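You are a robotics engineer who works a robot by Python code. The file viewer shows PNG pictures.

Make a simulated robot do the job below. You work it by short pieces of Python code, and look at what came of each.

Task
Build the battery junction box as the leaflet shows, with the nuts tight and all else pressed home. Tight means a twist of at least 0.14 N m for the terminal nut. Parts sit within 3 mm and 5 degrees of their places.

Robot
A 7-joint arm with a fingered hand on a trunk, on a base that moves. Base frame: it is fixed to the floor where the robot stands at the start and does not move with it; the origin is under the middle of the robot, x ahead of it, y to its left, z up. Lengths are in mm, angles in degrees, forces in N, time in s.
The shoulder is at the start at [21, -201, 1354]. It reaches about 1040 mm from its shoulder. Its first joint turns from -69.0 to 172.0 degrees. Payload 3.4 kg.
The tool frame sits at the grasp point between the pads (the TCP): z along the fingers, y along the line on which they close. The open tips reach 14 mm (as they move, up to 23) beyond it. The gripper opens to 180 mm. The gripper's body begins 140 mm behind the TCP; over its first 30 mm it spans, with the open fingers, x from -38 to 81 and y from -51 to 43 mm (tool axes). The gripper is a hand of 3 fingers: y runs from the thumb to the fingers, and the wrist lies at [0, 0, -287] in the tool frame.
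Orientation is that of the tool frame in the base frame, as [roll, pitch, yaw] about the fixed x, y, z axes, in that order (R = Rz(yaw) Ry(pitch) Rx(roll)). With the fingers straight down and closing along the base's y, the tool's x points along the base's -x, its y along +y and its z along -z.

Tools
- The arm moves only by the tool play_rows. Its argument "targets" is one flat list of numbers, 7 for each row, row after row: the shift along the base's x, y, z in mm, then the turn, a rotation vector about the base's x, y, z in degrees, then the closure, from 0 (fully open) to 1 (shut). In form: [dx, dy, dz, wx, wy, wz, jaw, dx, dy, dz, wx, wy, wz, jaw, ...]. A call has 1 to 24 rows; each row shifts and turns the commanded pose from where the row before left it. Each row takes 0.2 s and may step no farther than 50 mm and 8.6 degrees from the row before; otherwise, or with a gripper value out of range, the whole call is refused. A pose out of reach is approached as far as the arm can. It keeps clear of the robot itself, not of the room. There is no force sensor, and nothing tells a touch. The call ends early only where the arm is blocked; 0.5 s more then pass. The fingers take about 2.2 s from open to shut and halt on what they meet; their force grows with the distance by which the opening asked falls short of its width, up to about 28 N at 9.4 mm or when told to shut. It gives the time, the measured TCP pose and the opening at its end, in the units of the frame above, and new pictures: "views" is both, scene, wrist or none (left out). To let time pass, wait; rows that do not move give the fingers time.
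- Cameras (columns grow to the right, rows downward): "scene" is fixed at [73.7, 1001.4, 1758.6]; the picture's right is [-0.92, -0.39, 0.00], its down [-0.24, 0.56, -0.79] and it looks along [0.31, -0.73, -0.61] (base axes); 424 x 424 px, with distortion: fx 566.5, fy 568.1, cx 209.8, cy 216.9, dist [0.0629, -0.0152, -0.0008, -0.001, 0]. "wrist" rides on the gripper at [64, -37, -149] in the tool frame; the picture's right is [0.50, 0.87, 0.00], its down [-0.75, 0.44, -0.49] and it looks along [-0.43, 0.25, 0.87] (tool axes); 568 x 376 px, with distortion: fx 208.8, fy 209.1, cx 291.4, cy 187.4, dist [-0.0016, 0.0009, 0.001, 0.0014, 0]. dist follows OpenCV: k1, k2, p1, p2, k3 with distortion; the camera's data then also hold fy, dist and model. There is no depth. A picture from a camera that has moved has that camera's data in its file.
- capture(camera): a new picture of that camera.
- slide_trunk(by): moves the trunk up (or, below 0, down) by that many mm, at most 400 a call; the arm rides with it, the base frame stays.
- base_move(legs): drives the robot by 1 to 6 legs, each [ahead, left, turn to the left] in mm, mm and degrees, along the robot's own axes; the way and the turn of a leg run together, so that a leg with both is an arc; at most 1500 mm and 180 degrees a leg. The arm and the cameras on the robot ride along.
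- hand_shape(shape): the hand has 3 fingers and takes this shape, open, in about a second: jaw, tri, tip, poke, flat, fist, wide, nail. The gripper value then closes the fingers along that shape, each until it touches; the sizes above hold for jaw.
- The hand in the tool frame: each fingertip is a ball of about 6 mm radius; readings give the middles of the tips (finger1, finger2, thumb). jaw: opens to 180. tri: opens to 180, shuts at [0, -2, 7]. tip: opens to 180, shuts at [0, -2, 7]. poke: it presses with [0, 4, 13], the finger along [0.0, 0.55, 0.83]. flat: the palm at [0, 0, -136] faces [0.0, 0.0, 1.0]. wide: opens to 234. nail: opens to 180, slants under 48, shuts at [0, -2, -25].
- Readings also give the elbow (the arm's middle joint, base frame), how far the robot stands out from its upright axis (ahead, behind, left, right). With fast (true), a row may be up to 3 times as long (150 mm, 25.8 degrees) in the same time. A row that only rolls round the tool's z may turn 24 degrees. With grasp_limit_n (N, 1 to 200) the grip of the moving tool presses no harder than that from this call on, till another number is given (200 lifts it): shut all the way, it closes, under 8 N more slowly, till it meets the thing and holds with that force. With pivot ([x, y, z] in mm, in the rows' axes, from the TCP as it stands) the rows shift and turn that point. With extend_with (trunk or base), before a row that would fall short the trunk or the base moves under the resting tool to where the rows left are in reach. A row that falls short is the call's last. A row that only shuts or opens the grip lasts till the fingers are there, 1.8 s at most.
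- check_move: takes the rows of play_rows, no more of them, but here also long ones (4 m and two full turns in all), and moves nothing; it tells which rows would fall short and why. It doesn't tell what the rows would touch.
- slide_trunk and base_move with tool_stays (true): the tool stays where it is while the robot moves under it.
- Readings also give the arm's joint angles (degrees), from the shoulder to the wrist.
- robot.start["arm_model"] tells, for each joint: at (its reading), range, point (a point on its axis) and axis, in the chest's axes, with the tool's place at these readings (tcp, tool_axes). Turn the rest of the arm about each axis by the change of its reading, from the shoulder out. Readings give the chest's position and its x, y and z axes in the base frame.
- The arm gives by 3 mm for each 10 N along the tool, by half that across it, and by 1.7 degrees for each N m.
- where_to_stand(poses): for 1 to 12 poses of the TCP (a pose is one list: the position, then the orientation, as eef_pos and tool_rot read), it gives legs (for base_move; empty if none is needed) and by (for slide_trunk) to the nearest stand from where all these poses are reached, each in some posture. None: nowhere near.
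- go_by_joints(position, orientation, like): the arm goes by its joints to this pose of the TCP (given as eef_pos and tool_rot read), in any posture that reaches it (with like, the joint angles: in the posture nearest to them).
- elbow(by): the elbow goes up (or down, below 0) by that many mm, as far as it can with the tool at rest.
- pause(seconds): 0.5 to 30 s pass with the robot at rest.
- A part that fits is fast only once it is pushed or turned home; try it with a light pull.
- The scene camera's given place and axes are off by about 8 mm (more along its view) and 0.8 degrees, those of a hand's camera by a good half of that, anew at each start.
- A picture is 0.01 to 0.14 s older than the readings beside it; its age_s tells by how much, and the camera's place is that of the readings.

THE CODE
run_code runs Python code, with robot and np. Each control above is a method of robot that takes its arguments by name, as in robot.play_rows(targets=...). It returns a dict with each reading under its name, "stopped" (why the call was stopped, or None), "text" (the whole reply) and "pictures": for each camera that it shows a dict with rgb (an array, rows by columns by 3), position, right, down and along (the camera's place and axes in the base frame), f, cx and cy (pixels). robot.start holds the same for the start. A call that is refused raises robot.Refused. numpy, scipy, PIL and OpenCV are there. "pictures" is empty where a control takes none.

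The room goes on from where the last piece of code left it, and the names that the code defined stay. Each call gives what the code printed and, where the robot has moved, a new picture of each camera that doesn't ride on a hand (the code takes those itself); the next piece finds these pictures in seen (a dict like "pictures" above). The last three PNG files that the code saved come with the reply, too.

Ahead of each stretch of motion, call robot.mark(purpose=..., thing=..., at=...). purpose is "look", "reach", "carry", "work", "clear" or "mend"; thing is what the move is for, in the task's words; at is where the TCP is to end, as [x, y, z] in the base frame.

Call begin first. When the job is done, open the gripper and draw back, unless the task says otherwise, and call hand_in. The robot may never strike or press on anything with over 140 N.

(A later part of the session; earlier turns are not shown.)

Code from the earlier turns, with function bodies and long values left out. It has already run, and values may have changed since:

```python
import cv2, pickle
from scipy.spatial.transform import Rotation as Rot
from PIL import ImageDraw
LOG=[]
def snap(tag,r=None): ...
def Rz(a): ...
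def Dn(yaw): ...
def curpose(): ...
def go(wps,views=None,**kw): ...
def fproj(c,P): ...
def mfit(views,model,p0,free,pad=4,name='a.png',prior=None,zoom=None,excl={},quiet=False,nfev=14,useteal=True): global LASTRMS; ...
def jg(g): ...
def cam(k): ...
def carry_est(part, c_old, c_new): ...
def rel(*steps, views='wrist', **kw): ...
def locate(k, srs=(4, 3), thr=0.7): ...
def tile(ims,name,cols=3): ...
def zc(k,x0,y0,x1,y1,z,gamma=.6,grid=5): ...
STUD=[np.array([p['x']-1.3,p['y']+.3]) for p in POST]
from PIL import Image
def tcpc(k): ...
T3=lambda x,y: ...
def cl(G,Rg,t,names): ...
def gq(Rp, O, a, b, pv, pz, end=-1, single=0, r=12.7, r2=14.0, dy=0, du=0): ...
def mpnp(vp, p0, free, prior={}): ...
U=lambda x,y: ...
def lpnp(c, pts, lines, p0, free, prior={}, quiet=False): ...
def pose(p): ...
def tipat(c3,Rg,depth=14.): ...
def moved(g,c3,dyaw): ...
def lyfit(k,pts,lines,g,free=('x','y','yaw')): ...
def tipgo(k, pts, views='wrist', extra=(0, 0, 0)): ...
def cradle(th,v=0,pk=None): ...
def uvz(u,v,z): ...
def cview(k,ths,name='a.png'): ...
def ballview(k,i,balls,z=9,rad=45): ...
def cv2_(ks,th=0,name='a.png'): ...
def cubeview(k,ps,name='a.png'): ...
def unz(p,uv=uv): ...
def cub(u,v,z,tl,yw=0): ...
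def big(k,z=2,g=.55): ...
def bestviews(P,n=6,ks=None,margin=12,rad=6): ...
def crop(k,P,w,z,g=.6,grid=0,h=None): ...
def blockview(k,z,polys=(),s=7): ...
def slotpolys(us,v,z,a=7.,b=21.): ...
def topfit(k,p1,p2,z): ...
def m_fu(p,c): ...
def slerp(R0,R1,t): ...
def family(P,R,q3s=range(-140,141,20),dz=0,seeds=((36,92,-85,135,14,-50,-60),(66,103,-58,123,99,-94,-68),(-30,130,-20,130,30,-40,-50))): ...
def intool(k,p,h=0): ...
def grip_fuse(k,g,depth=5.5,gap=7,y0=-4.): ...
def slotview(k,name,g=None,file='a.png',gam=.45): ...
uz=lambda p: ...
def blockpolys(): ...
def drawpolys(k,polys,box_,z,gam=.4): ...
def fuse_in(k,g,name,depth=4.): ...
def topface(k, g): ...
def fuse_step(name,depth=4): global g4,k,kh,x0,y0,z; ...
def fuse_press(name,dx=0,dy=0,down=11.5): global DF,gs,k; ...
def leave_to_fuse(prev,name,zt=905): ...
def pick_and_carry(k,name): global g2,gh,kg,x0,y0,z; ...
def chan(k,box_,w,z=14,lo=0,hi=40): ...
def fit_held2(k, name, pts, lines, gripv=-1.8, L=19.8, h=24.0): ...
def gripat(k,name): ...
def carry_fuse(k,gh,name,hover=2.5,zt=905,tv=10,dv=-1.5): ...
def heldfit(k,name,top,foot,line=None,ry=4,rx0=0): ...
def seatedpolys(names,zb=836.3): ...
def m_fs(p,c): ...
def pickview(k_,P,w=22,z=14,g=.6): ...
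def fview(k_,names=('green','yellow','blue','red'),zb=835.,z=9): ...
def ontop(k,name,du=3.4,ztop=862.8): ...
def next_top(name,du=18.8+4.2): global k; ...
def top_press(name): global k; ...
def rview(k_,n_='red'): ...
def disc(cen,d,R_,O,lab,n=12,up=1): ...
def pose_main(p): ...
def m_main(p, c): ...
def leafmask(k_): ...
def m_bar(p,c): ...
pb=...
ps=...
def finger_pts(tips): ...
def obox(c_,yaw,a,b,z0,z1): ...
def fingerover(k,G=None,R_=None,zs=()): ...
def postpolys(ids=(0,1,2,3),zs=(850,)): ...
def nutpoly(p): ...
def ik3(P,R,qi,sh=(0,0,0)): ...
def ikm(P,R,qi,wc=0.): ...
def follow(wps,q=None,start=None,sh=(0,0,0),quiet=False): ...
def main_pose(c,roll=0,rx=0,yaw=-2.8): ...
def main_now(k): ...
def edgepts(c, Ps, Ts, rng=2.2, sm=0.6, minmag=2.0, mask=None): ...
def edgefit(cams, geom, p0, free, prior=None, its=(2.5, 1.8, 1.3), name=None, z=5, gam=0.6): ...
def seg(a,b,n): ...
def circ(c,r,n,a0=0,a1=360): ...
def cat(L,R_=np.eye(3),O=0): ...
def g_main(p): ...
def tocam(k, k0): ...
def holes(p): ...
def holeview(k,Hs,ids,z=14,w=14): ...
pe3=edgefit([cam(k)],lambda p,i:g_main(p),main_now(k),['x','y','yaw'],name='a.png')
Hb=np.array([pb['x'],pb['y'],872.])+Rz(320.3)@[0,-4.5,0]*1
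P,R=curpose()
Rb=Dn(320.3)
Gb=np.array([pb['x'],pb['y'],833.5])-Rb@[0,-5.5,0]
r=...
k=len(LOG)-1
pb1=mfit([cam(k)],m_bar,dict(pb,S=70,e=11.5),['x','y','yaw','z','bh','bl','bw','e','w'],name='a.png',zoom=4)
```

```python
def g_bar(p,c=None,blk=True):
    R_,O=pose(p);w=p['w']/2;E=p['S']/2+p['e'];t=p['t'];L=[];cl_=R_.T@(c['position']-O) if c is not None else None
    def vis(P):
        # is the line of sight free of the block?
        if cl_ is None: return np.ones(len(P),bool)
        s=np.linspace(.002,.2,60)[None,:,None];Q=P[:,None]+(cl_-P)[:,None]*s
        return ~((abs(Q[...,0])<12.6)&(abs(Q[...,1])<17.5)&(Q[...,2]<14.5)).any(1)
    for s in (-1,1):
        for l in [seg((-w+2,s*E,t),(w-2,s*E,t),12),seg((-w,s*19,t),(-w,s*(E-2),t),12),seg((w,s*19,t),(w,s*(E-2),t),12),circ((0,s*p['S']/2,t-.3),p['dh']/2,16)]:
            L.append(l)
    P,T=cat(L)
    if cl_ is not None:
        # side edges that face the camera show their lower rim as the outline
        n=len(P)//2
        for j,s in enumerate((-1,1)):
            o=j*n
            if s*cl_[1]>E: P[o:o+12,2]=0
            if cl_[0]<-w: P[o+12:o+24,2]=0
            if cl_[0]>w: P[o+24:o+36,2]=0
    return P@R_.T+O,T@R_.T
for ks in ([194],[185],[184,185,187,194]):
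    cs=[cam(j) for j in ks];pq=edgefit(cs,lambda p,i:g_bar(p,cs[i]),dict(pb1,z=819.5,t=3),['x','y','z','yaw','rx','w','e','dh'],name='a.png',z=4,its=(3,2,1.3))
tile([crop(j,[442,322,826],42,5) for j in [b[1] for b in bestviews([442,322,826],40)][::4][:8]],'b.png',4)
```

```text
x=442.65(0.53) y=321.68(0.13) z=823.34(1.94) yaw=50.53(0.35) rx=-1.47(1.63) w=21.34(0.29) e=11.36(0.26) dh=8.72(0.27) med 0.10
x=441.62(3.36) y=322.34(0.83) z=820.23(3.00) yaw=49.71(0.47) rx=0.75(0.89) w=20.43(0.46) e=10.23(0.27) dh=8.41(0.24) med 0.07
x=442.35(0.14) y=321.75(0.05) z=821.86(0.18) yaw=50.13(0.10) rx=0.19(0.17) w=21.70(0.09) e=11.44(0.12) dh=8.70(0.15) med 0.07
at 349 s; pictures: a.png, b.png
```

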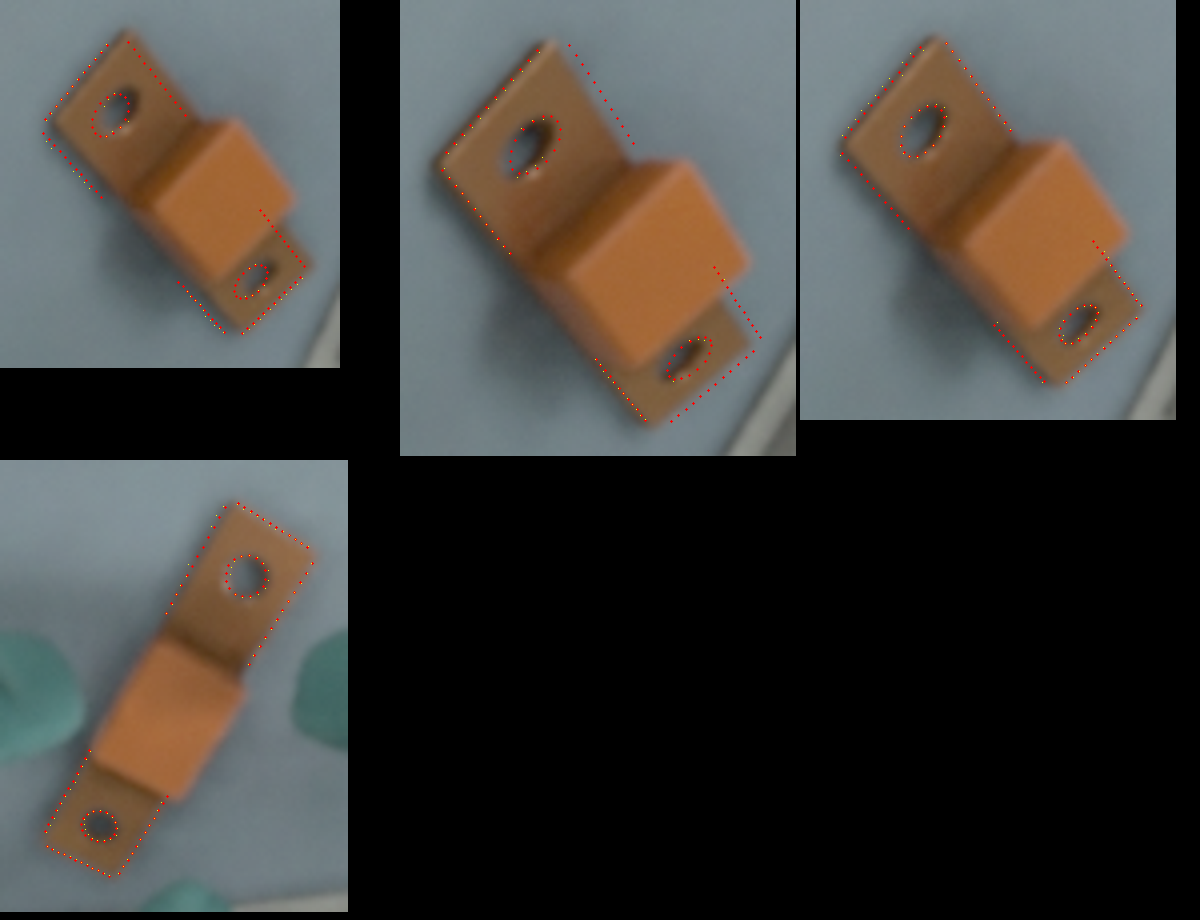

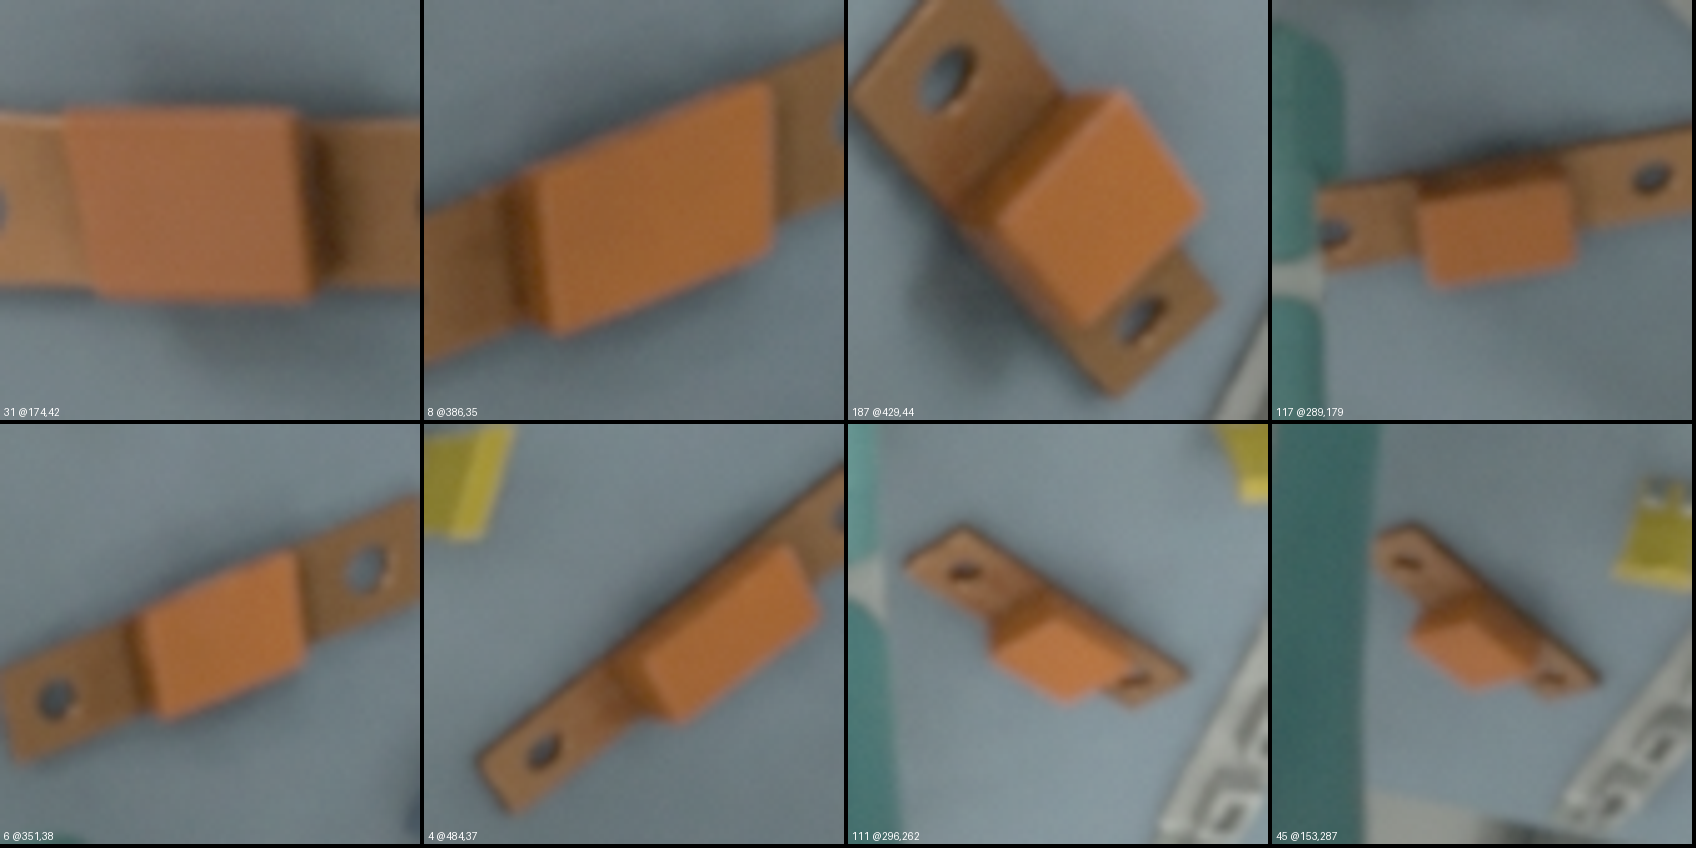

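```python
cs=[cam(194)];pb2=edgefit(cs,lambda p,i:g_bar(p,cs[i]),dict(pq,z=820.5,rx=0,t=2.5),['x','y','yaw','w','e','dh'])
Rg=Dn(270+pb2['yaw']);G=np.array([pb2['x'],pb2['y'],834.6])-Rg@[0,-6.5,0];P,R=tcpc(194);d=G-P;w=Rot.from_matrix(Rg@R.T).as_rotvec(degrees=True);print(d,w)
r=rel((d[0],d[1],d[2]+12,w,jg(45)),(0,0,-12,0,None));snap('bus down',r);k=len(LOG)-1
cs=[cam(k)];pb3=edgefit(cs,lambda p,i:g_bar(p,cs[i]),pb2,['x','y','z','yaw'],name='a.png',its=(4,2.5,1.3));io=intool(k,pb3);print(io)
if abs(io[0])<1.8 and abs(io[1]+6.5)<1.8:
    r=rel((0,0,0,0,jg(34),1),(0,0,0,0,jg(22),1),grasp_limit_n=8);snap('bus grip',r);k=len(LOG)-1
    cs=[cam(k)];pb4=edgefit(cs,lambda p,i:g_bar(p,cs[i]),pb3,['x','y','z','yaw'],name='b.png',its=(4,2.5,1.3));print(intool(k,pb4))
big(k).save('c.png')
```

```text
x=441.65(0.09) y=321.81(0.10) yaw=50.35(0.17) w=21.83(0.21) e=11.89(0.12) dh=8.57(0.27) med 0.11
[ -2.3  -0.7 -31.9] [0.6 0.2 0.1]
t 350.4 pos [437.4, 317.5, 835.1] rot [180.0, 0.3, -39.7] gap 45.2 stop None q [53.0, 10.3, -90.9, 96.2, 52.9, -86.7, -142.9]
   tips [[24.8, 15.2, 7.2], [-24.9, 15.3, 6.8], [-0.2, -29.2, 6.9]]
pic 195 bus down [509.7 305.6 984.5]
x=440.71(0.12) y=323.28(0.08) z=821.70(0.29) yaw=50.22(0.14) med 0.13
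[ 0.3 -6.4 13.6]
t 351.7 pos [438.0, 318.3, 834.3] rot [180.0, 0.3, -39.7] gap 33.4 stop None q [53.0, 10.2, -90.9, 96.1, 52.8, -86.6, -143.0]
   tips [[14.6, 9.4, 6.2], [-15.1, 9.7, 6.5], [-0.7, -22.2, 6.4]]
pic 196 bus grip [509.4 304.9 983.1]
x=442.67(0.13) y=321.34(0.10) z=821.00(0.31) yaw=56.89(0.19) med 0.10
[ 2.8 -6.9 12.9]
at 352 s; pictures: scene, a.png, b.png, c.png
```

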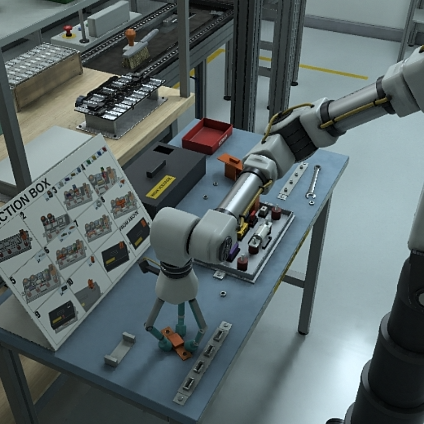

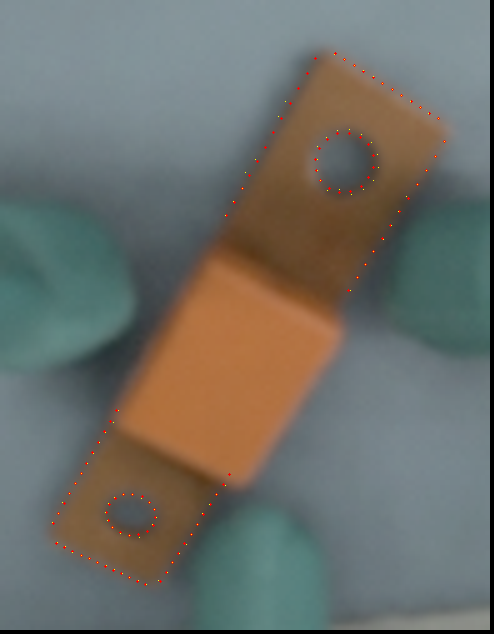

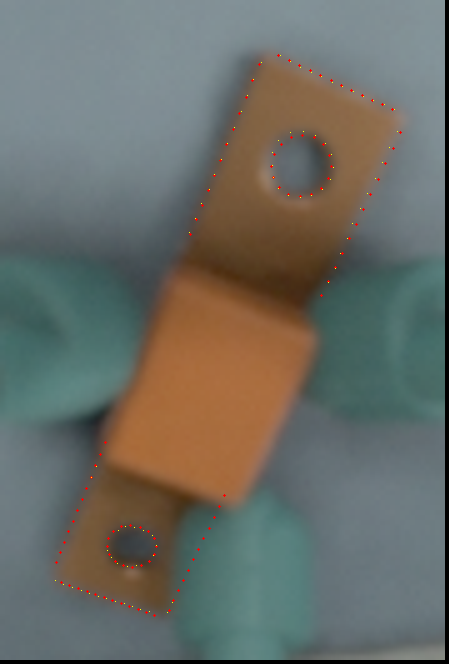

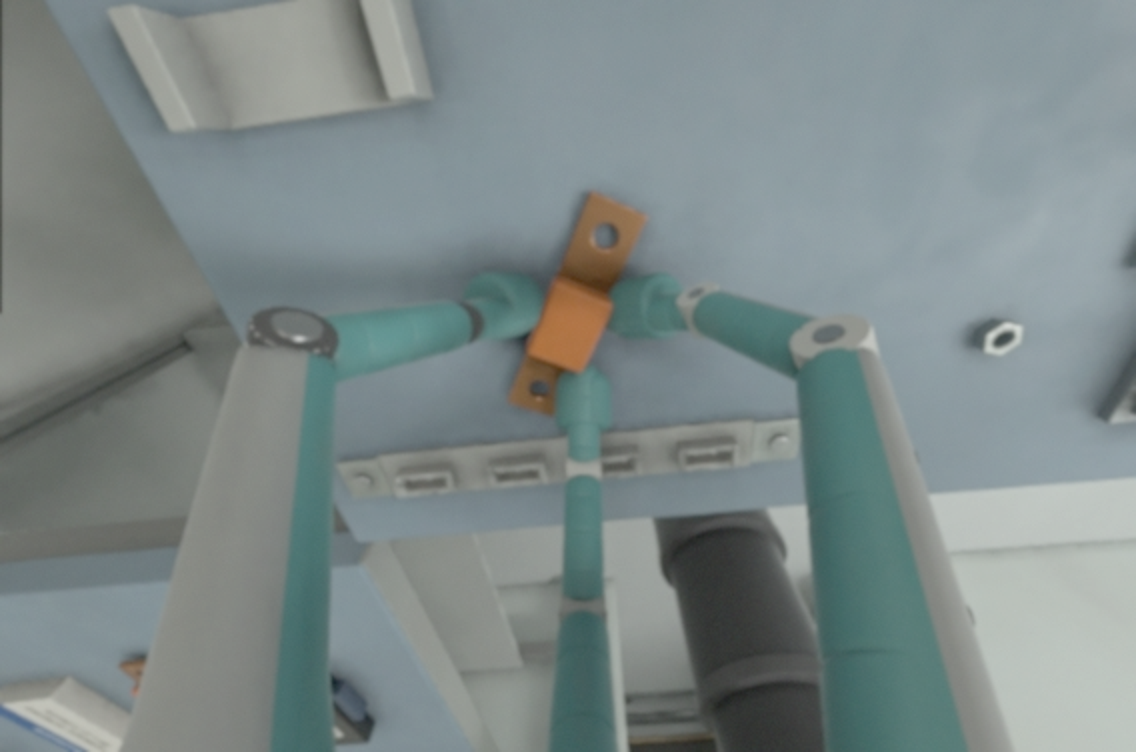

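```python
M12=(STUD[0]+STUD[1])/2;Y12=np.degrees(np.arctan2(-(STUD[0]-STUD[1])[0],(STUD[0]-STUD[1])[1]));print(M12,Y12)
robot.mark(purpose='carry',thing='orange busbar',at=[float(M12[0]),float(M12[1]),865.])
k0=k;r=rel((0,0,8,0,None,1),(-1,-6,20,-2,None,1));snap('bus lift',r);k=len(LOG)-1
cs=[cam(k)];pb5=edgefit(cs,lambda p,i:g_bar(p,cs[i]),carry_est(pb4,cam(k0),cam(k)),['x','y','z','yaw','rx','ry'],name='b.png',its=(4,2.5,1.3),prior={'rx':(0,3),'ry':(0,3)});print(intool(k,pb5))
tile([zc(j,235,80,345,225,5,.7,0) for j in (k0,k)],'a.png')
```

```text
[396.3  18.8] -2.9643368686729903
t 352.7 pos [435.6, 312.3, 861.3] rot [-179.8, 0.3, -41.6] gap 32.0 stop None q [54.2, 11.8, -89.1, 100.4, 54.2, -89.6, -139.8]
   tips [[14.6, 9.4, 6.2], [-15.5, 10.5, 6.0], [-0.7, -22.2, 6.4]]
pic 197 bus lift [ 508.9  295.9 1011.4]
x=441.90(0.17) y=315.59(0.09) z=847.59(0.67) yaw=53.47(0.17) rx=1.87(0.78) ry=-0.55(2.73) med 0.09
[ 1.5 -6.5 14.5]
at 353 s; pictures: scene, b.png, a.png
```

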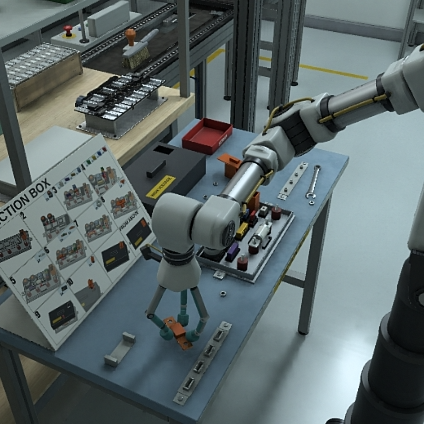

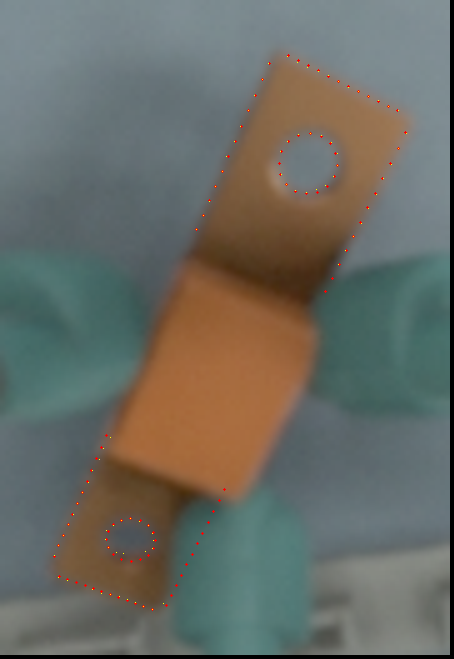

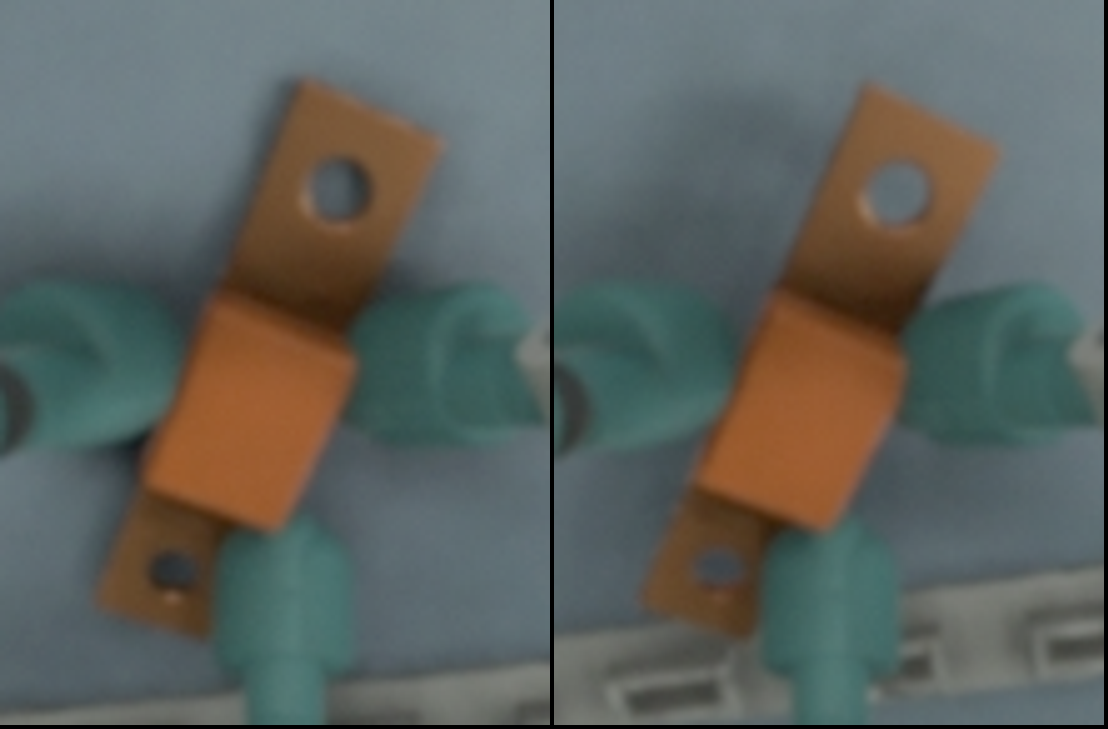

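```python
def hold(k,p):
    global TB_R,TB_O,pbh
    P,R=tcpc(k);Rp,O=pose(p);TB_R=R.T@Rp;TB_O=R.T@(O-P);pbh=dict(p);print('in tool',TB_O)
def part_pose(c,yaw,rx=0,ry=0):
    Rt=pose(dict(x=0,y=0,z=0,yaw=yaw,rx=rx,ry=ry))[0];Rg=Rt@TB_R.T;return np.array(c,float)-Rg@TB_O,Rg
def part_now(k):
    P,R=tcpc(k);R2=R@TB_R;O=P+R@TB_O;yaw=np.degrees(np.arctan2(R2[1,0],R2[0,0]));rv=Rot.from_matrix(Rz(-yaw)@R2).as_rotvec(degrees=True)
    return dict(pbh,x=O[0],y=O[1],z=O[2],yaw=yaw,rx=rv[0],ry=rv[1])
def bholes(p):
    R_,O=pose(p);return [O+R_@[0,s*p['S']/2,1.25] for s in (1,-1)]
pb5=edgefit(cs,lambda p,i:g_bar(p,cs[i]),dict(pb5,ry=0,rx=.8),['x','y','z','yaw']);hold(k,pb5)
G,Rg=part_pose(np.r_[M12,880],Y12);print(G,Rot.from_matrix(Rg).as_euler('xyz',degrees=True));P,R=curpose()
r=go([(G+[10,110,16],slerp(R,Rg,.72),None,45),(G+[0,10,8],Rg,None,40),(G,Rg,None,20)],views='wrist');snap('bus over',r);k=len(LOG)-1;locate(k);big(k).save('c.png')
cs=[cam(k)];pb6=edgefit(cs,lambda p,i:g_bar(p,cs[i]),part_now(k),['x','y','yaw'],name='a.png',its=(3,2,1.3));print(pb6['z'],pb6['rx'],pb6['ry'],intool(k,pb6),bholes(pb6),STUD[:2]);holeview(k,bholes(pb6),(0,1))
```

```text
x=442.04(0.12) y=315.58(0.08) z=848.27(0.39) yaw=53.60(0.13) med 0.06
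in tool [ 1.6 -6.6 13.8]
[390.   21.4 893.8] [-179.7   -0.5  -98.2]
t 355.1 pos [392.0, 20.3, 894.0] rot [-179.9, -0.5, -98.2] gap 33.9 stop None q [40.5, 52.8, -73.0, 129.6, 52.5, -90.3, -99.1]
   tips [[15.6, 7.3, 4.7], [-16.0, 8.6, 6.6], [0.9, -22.4, 6.4]]
pic 198 bus over [ 418.6  -46.6 1045.2]
locate 198 [-0.13, -0.31, -0.01, -0.0, -0.01, 0.01] tabL:0.9 slot1:0.1 pc0:0.5 pc5:0.3 pc8:0.2 strip2:0.2
x=399.09(0.10) y=17.29(0.17) yaw=-3.09(0.17) med 0.11
881.113328663151 0.016984623135996822 0.17232348251854993 [ 1.8 -7.9 13.8] [array([401. ,  52.2, 882.4]), array([397.2, -17.7, 882.4])] [array([398.1,  53.8]), array([394.5, -16.2])]
at 355 s; pictures: scene, c.png, a.png, b.png
```

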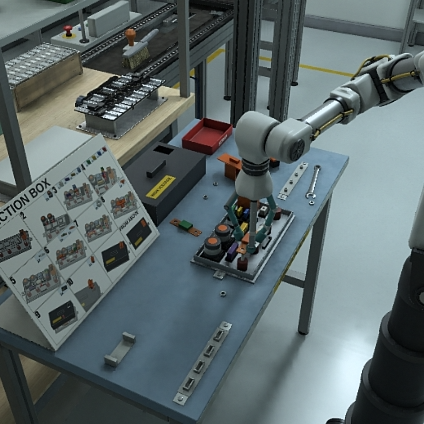

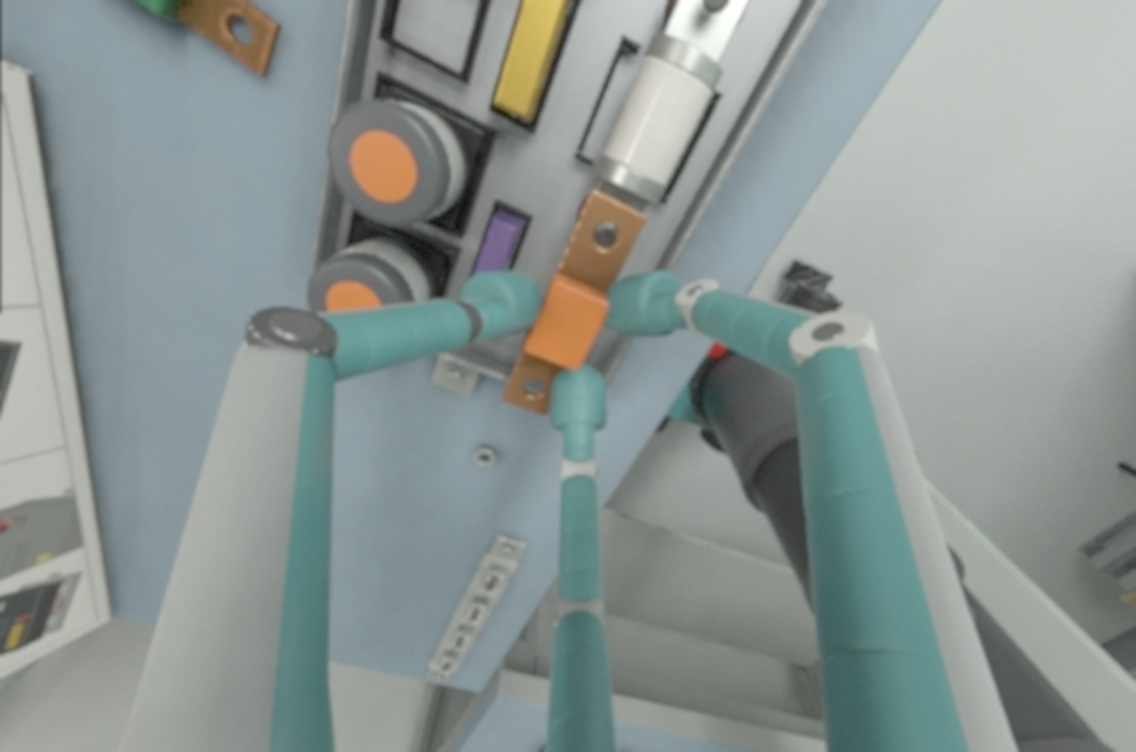

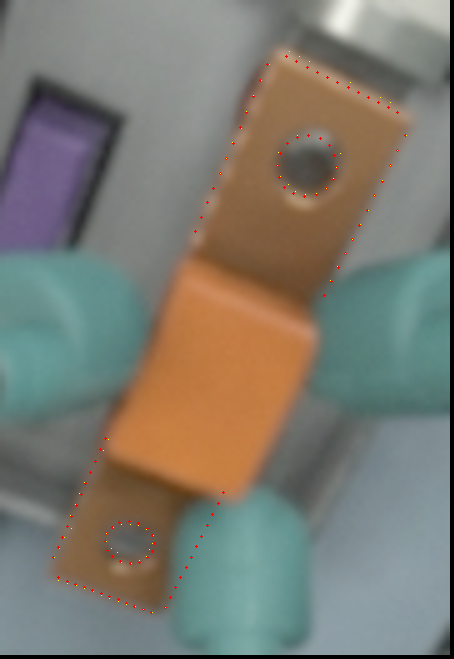

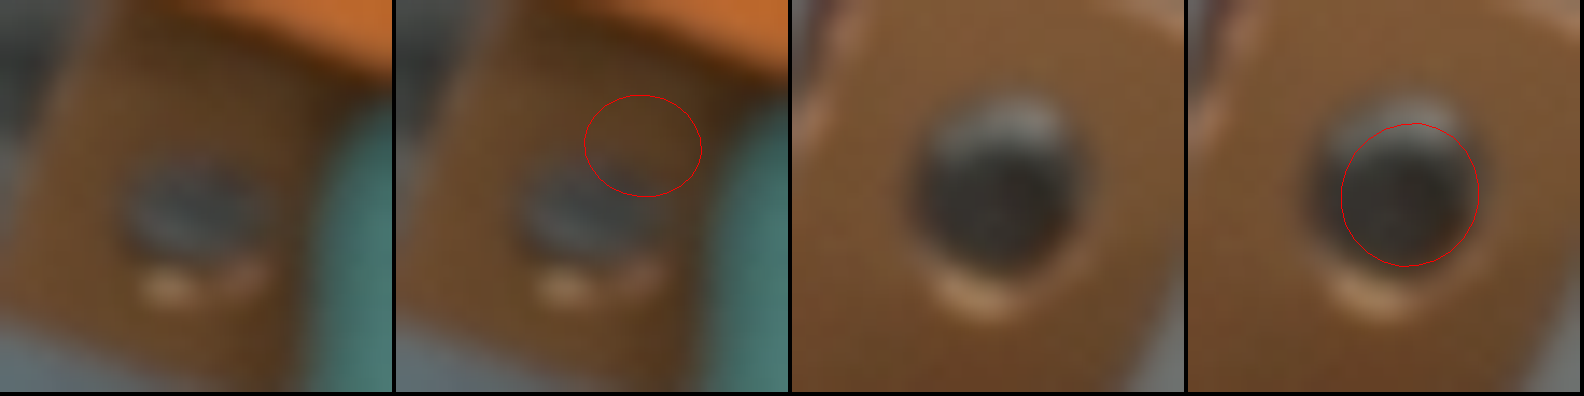

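```python
hold(k,pb6);G,Rg=part_pose(np.r_[M12+[0,.3],872.8],Y12);P,R=tcpc(k);d=G-P;w=Rot.from_matrix(Rg@R.T).as_rotvec(degrees=True);print(d,w)
r=rel((*d,w,None,2));snap('bus low',r);k=len(LOG)-1;locate(k)
cs=[cam(k)];pb7=edgefit(cs,lambda p,i:g_bar(p,cs[i]),part_now(k),['x','y','yaw'],name='a.png',its=(3,2,1.3));print(pb7['z'],intool(k,pb7),bholes(pb7),STUD[:2]);holeview(k,bholes(pb7),(0,1))
```

```text
in tool [ 1.8 -7.9 13.8]
[-2.8  1.8 -8.3] [-0.  -0.2  0.1]
t 356.0 pos [387.5, 21.4, 886.5] rot [-179.9, -0.5, -98.2] gap 33.9 stop None q [39.7, 52.6, -73.6, 129.4, 51.3, -89.7, -98.9]
   tips [[15.4, 8.3, 6.4], [-16.0, 8.6, 6.6], [0.9, -22.4, 6.4]]
pic 199 bus low [ 414.6  -44.5 1035.9]
locate 199 [-0.15, -0.7, -0.2, -0.09, -0.03, -0.04] tabL:0.6 slot1:0.3 pc0:0.2 pc3:0.8 pc5:0.4 pc8:1.0 strip2:0.3
x=395.33(0.08) y=19.30(0.16) yaw=-3.28(0.14) med 0.10
871.8880122849232 [ 1.7 -7.9 13.8] [array([397.3,  54.2, 873.2]), array([393.3, -15.6, 873.1])] [array([398.1,  53.8]), array([394.5, -16.2])]
at 356 s; pictures: scene, a.png, b.png
```

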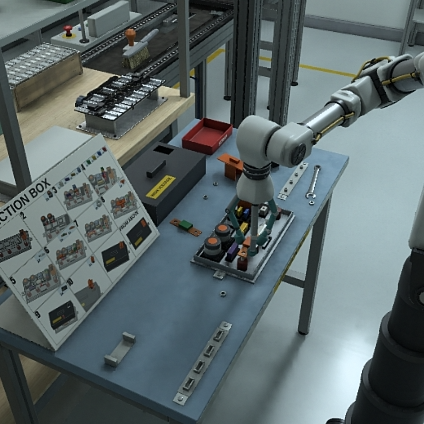

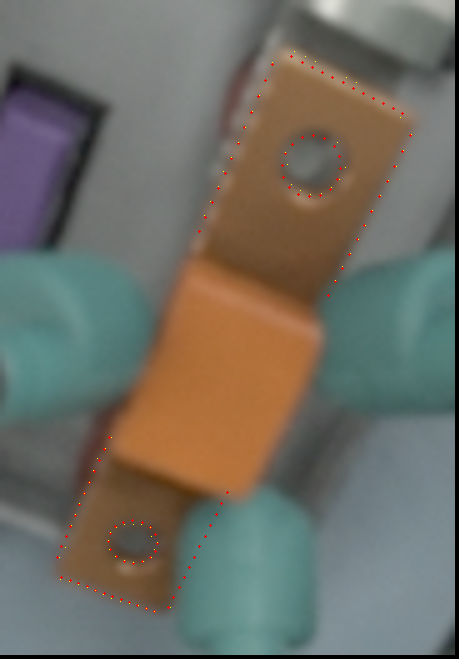

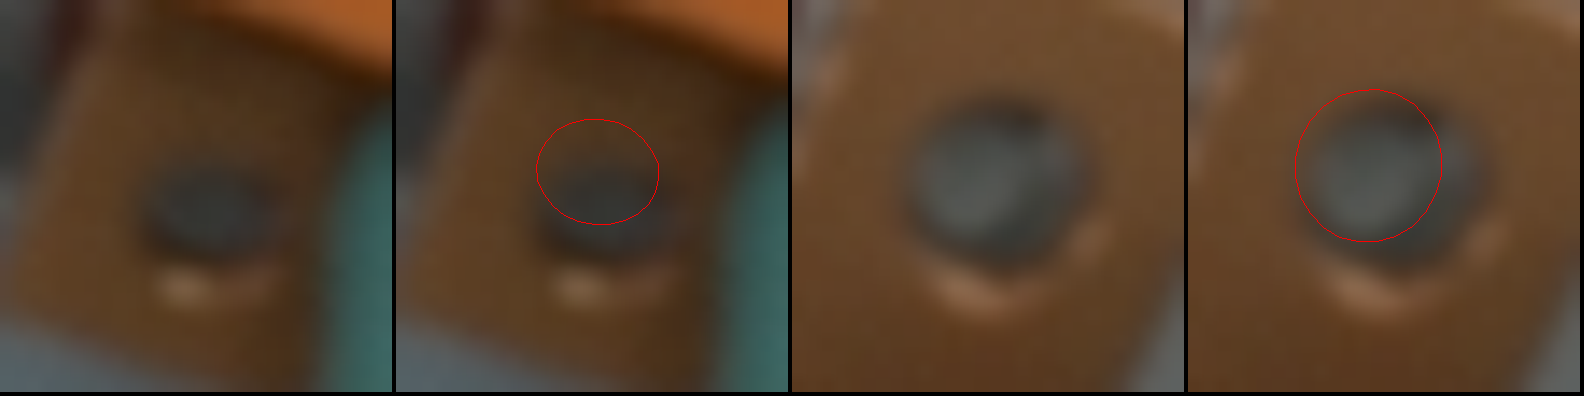

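```python
def avg(k,n=6):
    a=[LOG[k]['rgb'].astype('f4')]+[robot.capture(camera='wrist')['pictures']['wrist']['rgb'].astype('f4') for i in range(n)]
    LOG[k]['rgb']=np.mean(a,0).round().astype('u1');return np.mean(a,0)
A=avg(k)
def st_view(A,x,y,w=10,z=24,ch=None):
    a=A[y-w:y+w+1,x-w:x+w+1];ims=[]
    for b in (a,a[...,2:3].repeat(3,2),(a[...,0]-a[...,2])[...,None].repeat(3,2)):
        lo,hi=np.percentile(b,[1,99]);b=np.clip((b-lo)/(hi-lo),0,1)*255;I=Image.fromarray(cv2.resize(b,None,fx=z,fy=z,interpolation=cv2.INTER_CUBIC).clip(0,255).astype('u1'));d=ImageDraw.Draw(I)
        for i in range(0,2*w+1,2):
            for j in range(0,2*w+1,2): d.point(((i+.5)*z,(j+.5)*z),fill=(255,0,0))
        d.text((2,2),'%d,%d'%(x-w,y-w),fill=(255,255,0));ims.append(I)
    return ims
H=bholes(pb7);uv=fproj(cam(k),np.array(H));print(uv,fproj(cam(k),np.array([np.r_[STUD[0],870],np.r_[STUD[1],870]])))
tile(st_view(A,*uv[1].round().astype(int))+st_view(A,*uv[0].round().astype(int)),'a.png',3)
drawpolys(k,postpolys(),(225,0,390,230),5,.6).save('b.png')
```

```text
[[266.2 192.4]
 [301.8 117.6]] [[265.9 189.8]
 [300.4 115.4]]
at 356 s; pictures: a.png, b.png
```

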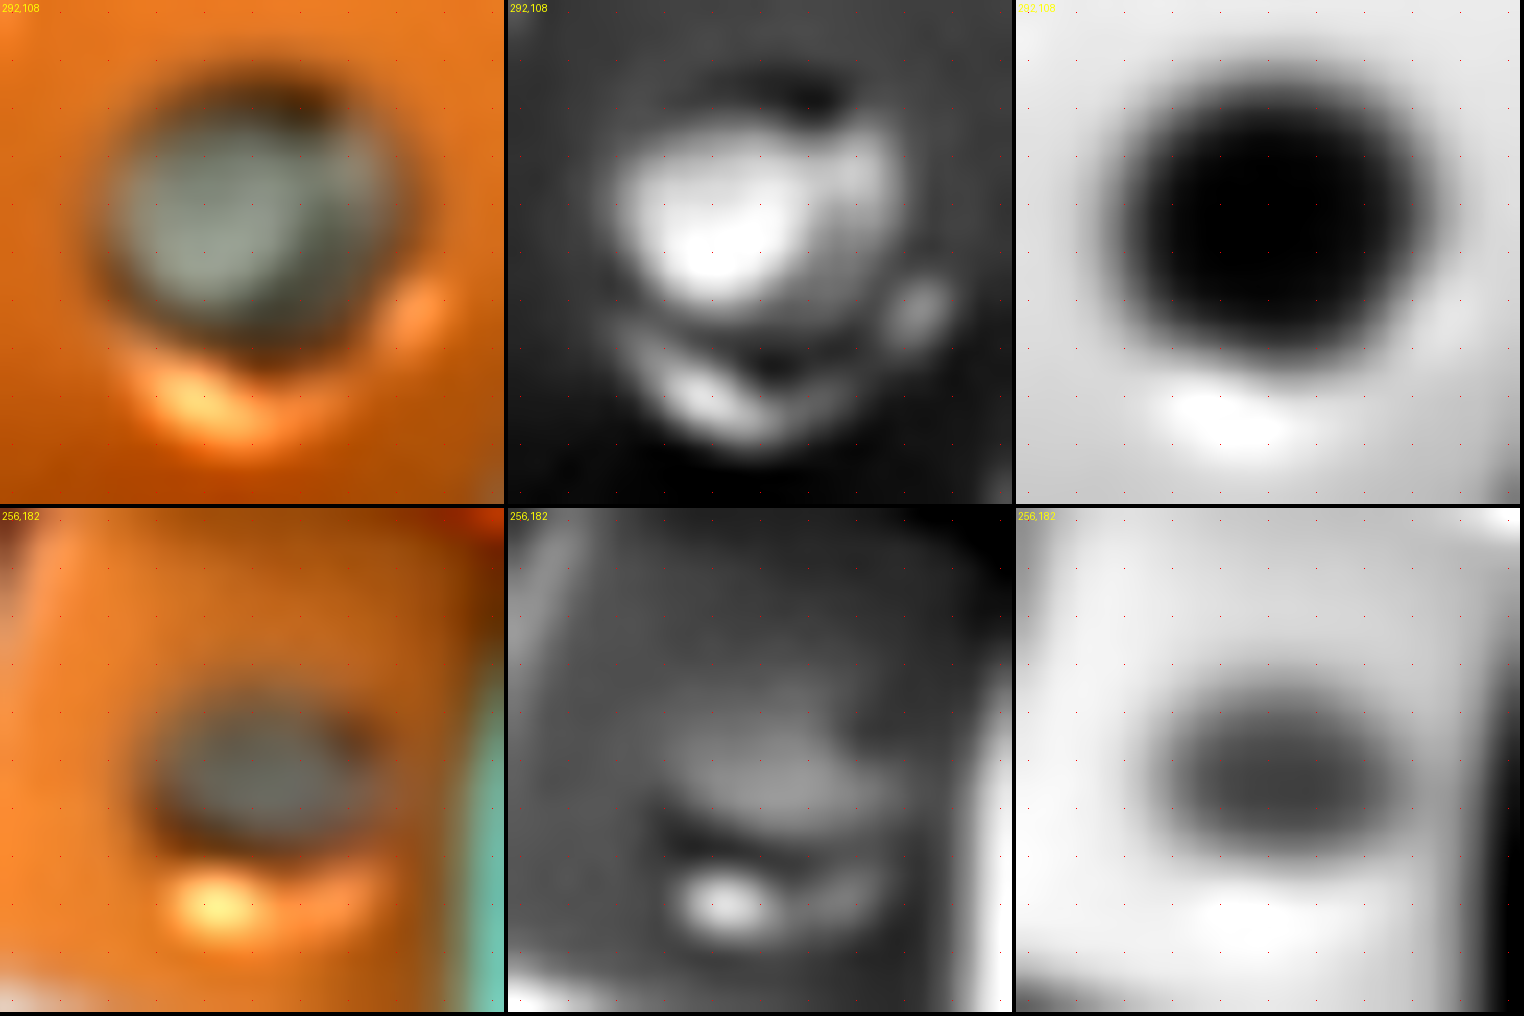

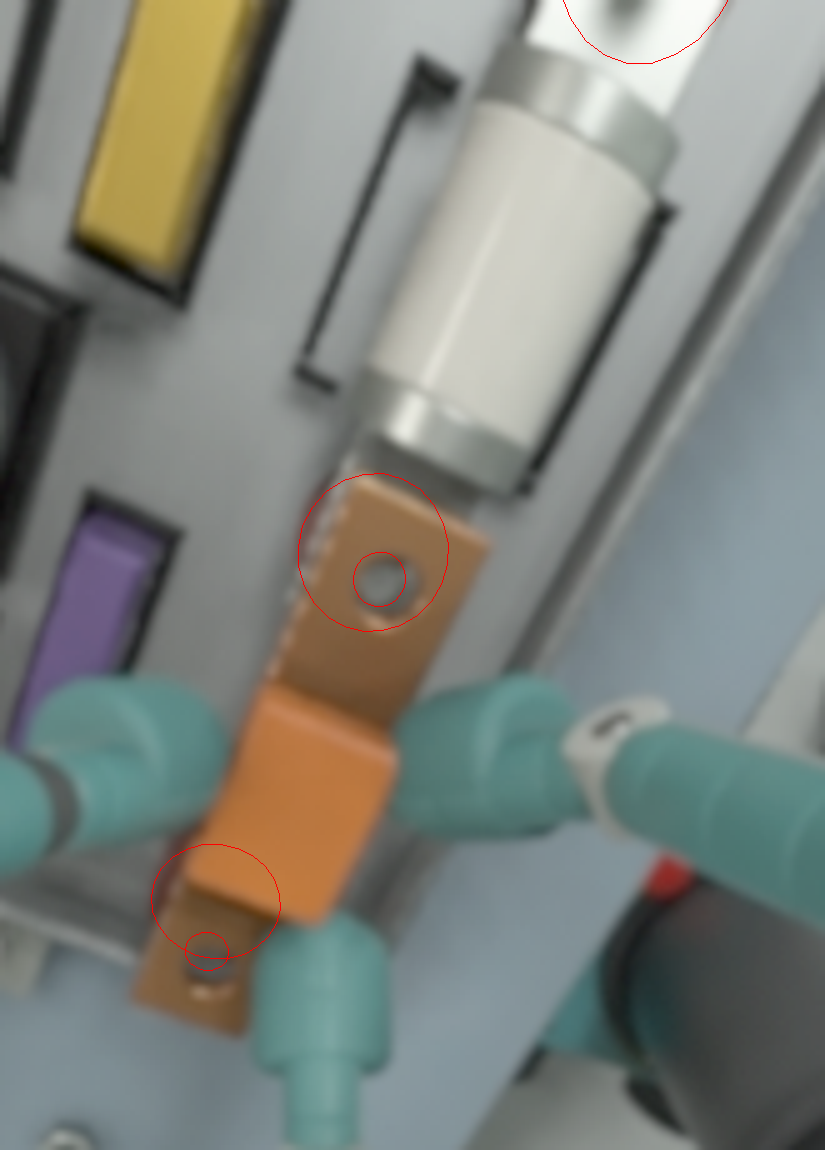

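```python
r=rel((1.2,.7,-.8,.2,None,1),(0,0,-5.5,0,None,2));snap('bus enter',r);k=len(LOG)-1;A=avg(k,3);locate(k)
cs=[cam(k)];pb8=edgefit(cs,lambda p,i:g_bar(p,cs[i]),part_now(k),['x','y','yaw'],name='b.png',its=(3,2,1.3));print(pb8['z'],intool(k,pb8),bholes(pb8),STUD[:2])
uv=fproj(cam(k),np.array(bholes(pb8)));print(uv);tile(st_view(A,*uv[1].round().astype(int))+st_view(A,*uv[0].round().astype(int)),'a.png',3)
```

```text
t 356.9 pos [388.7, 22.9, 879.2] rot [-179.9, -0.6, -98.2] gap 33.9 stop None q [39.3, 52.2, -74.0, 128.4, 50.6, -89.1, -99.2]
   tips [[15.4, 8.3, 6.4], [-16.0, 8.6, 6.6], [0.9, -22.4, 6.4]]
pic 200 bus enter [ 416.3  -43.9 1029.4]
locate 200 [0.16, -0.85, -0.28, -0.1, 0.0, -0.04] slot1:0.1 pc0:0.3 pc5:0.7 pc8:0.2 strip2:0.4 stud1:0.6 stud2:0.3
x=396.61(0.09) y=18.59(0.07) yaw=-3.04(0.15) med 0.07
865.296618995533 [ 2.5 -8.  13.8] [array([398.5,  53.5, 866.6]), array([394.8, -16.4, 866.5])] [array([398.1,  53.8]), array([394.5, -16.2])]
[[266.8 191.6]
 [302.2 116.4]]
at 357 s; pictures: scene, b.png, a.png
```

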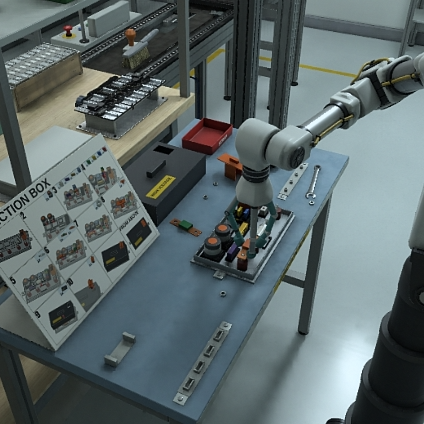

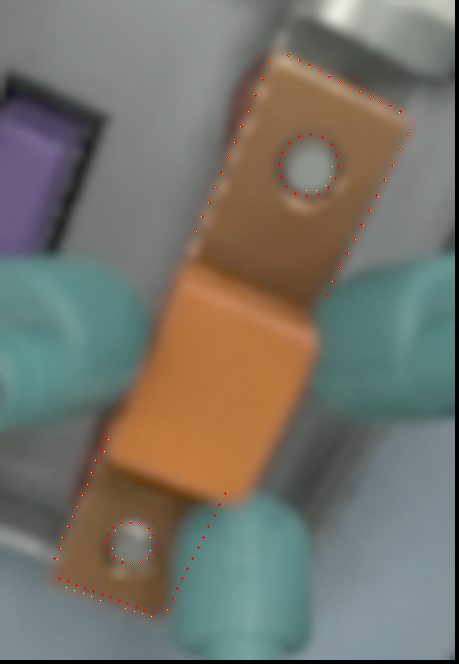

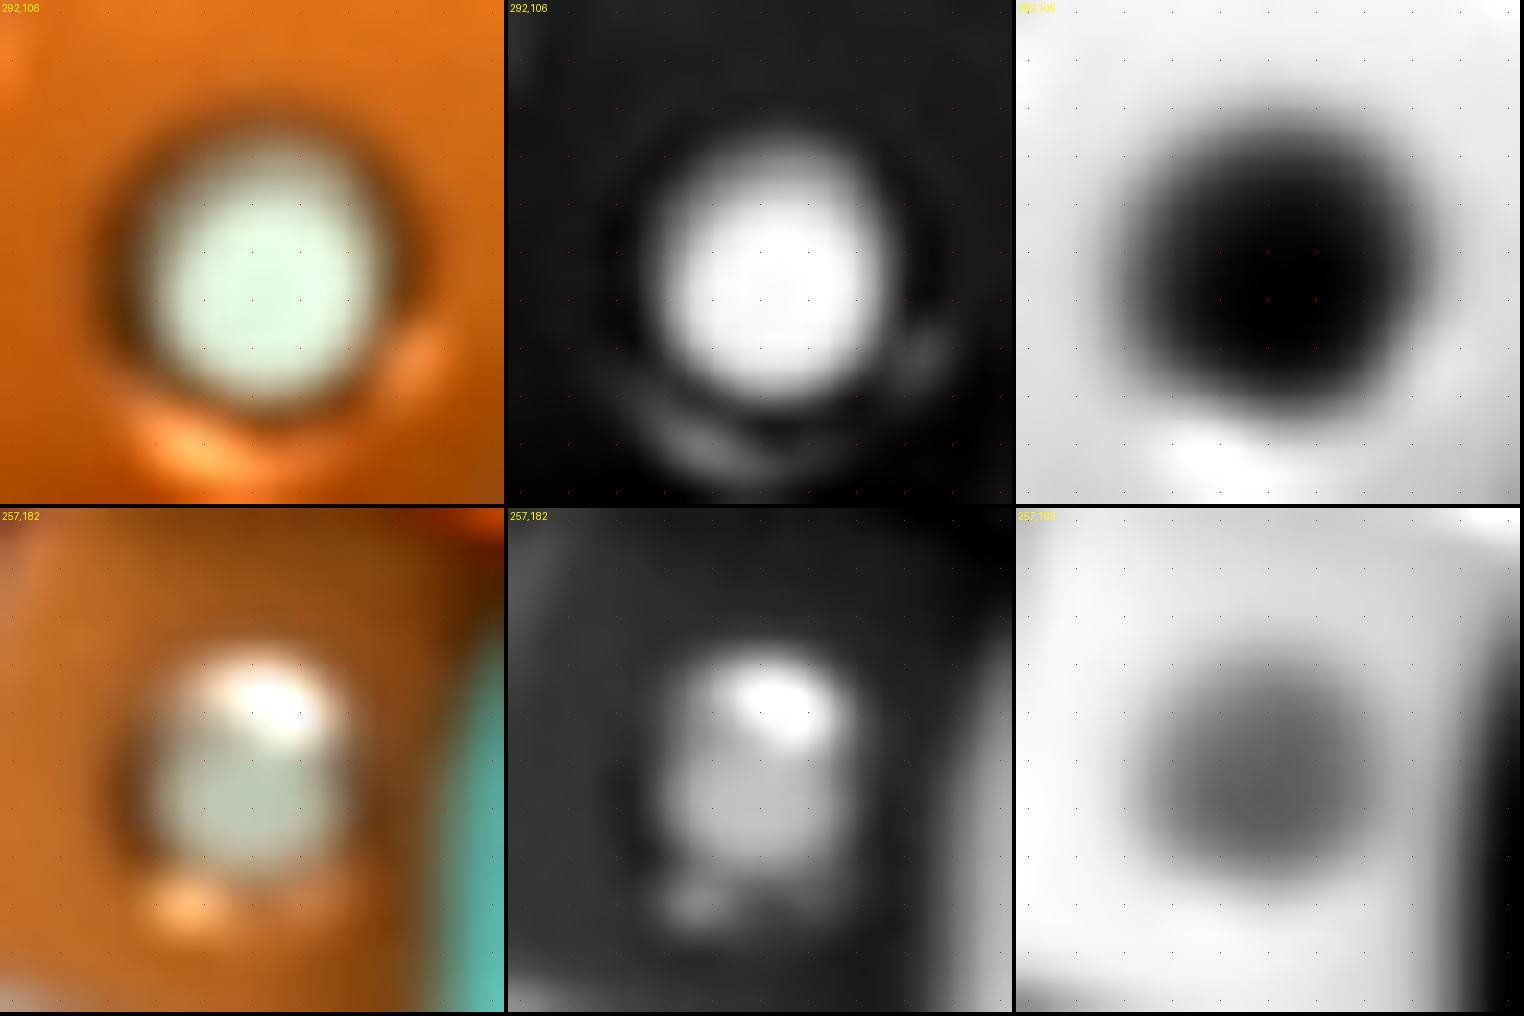

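```python
r=rel((0,0,-6,0,None,1),(0,0,-5,0,None,1),(0,0,-4,0,None,1));snap('bus seated',r);k=len(LOG)-1
cs=[cam(k)];pb9=edgefit(cs,lambda p,i:g_bar(p,cs[i]),part_now(k),['x','y','yaw'],its=(3,2,1.3));print(pb9['z'],intool(k,pb9))
P,R=curpose();robot.mark(purpose='clear',thing='orange busbar',at=[float(x) for x in P+[0,0,42]])
r=rel((0,0,0,0,jg(44),2),(0,0,12,0,None,1),(2,0,30,0,None,1));snap('bus released',r);k=len(LOG)-1;locate(k)
tile([big(k-1),big(k)],'c.png',1);print(ps);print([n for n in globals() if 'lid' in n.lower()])
print(bestviews([650,-15,888],10))
```

```text
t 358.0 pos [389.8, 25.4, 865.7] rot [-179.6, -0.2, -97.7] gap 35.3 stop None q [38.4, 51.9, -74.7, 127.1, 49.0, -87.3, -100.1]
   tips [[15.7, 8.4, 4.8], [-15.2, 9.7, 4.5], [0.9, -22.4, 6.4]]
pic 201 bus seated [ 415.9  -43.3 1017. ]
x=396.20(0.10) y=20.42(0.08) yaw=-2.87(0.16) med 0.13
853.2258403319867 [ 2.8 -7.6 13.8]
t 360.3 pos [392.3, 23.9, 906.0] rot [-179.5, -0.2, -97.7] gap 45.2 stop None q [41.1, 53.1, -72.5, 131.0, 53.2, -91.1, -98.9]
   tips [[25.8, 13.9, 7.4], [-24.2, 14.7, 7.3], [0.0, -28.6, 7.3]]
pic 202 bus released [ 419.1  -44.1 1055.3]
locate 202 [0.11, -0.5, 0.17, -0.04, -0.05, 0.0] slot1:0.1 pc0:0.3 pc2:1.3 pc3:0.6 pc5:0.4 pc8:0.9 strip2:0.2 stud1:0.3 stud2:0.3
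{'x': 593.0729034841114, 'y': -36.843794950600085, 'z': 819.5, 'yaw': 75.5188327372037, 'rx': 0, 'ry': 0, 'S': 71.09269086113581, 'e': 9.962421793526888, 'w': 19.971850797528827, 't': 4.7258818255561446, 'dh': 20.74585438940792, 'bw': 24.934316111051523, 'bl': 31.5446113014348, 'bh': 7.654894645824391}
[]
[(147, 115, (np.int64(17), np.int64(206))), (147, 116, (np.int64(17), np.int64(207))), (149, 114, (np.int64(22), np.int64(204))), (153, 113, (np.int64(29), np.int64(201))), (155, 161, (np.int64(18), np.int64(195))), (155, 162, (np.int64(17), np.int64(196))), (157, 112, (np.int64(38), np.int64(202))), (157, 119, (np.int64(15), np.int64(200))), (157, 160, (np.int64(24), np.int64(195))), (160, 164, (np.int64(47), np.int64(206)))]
at 360 s; pictures: scene, c.png
```

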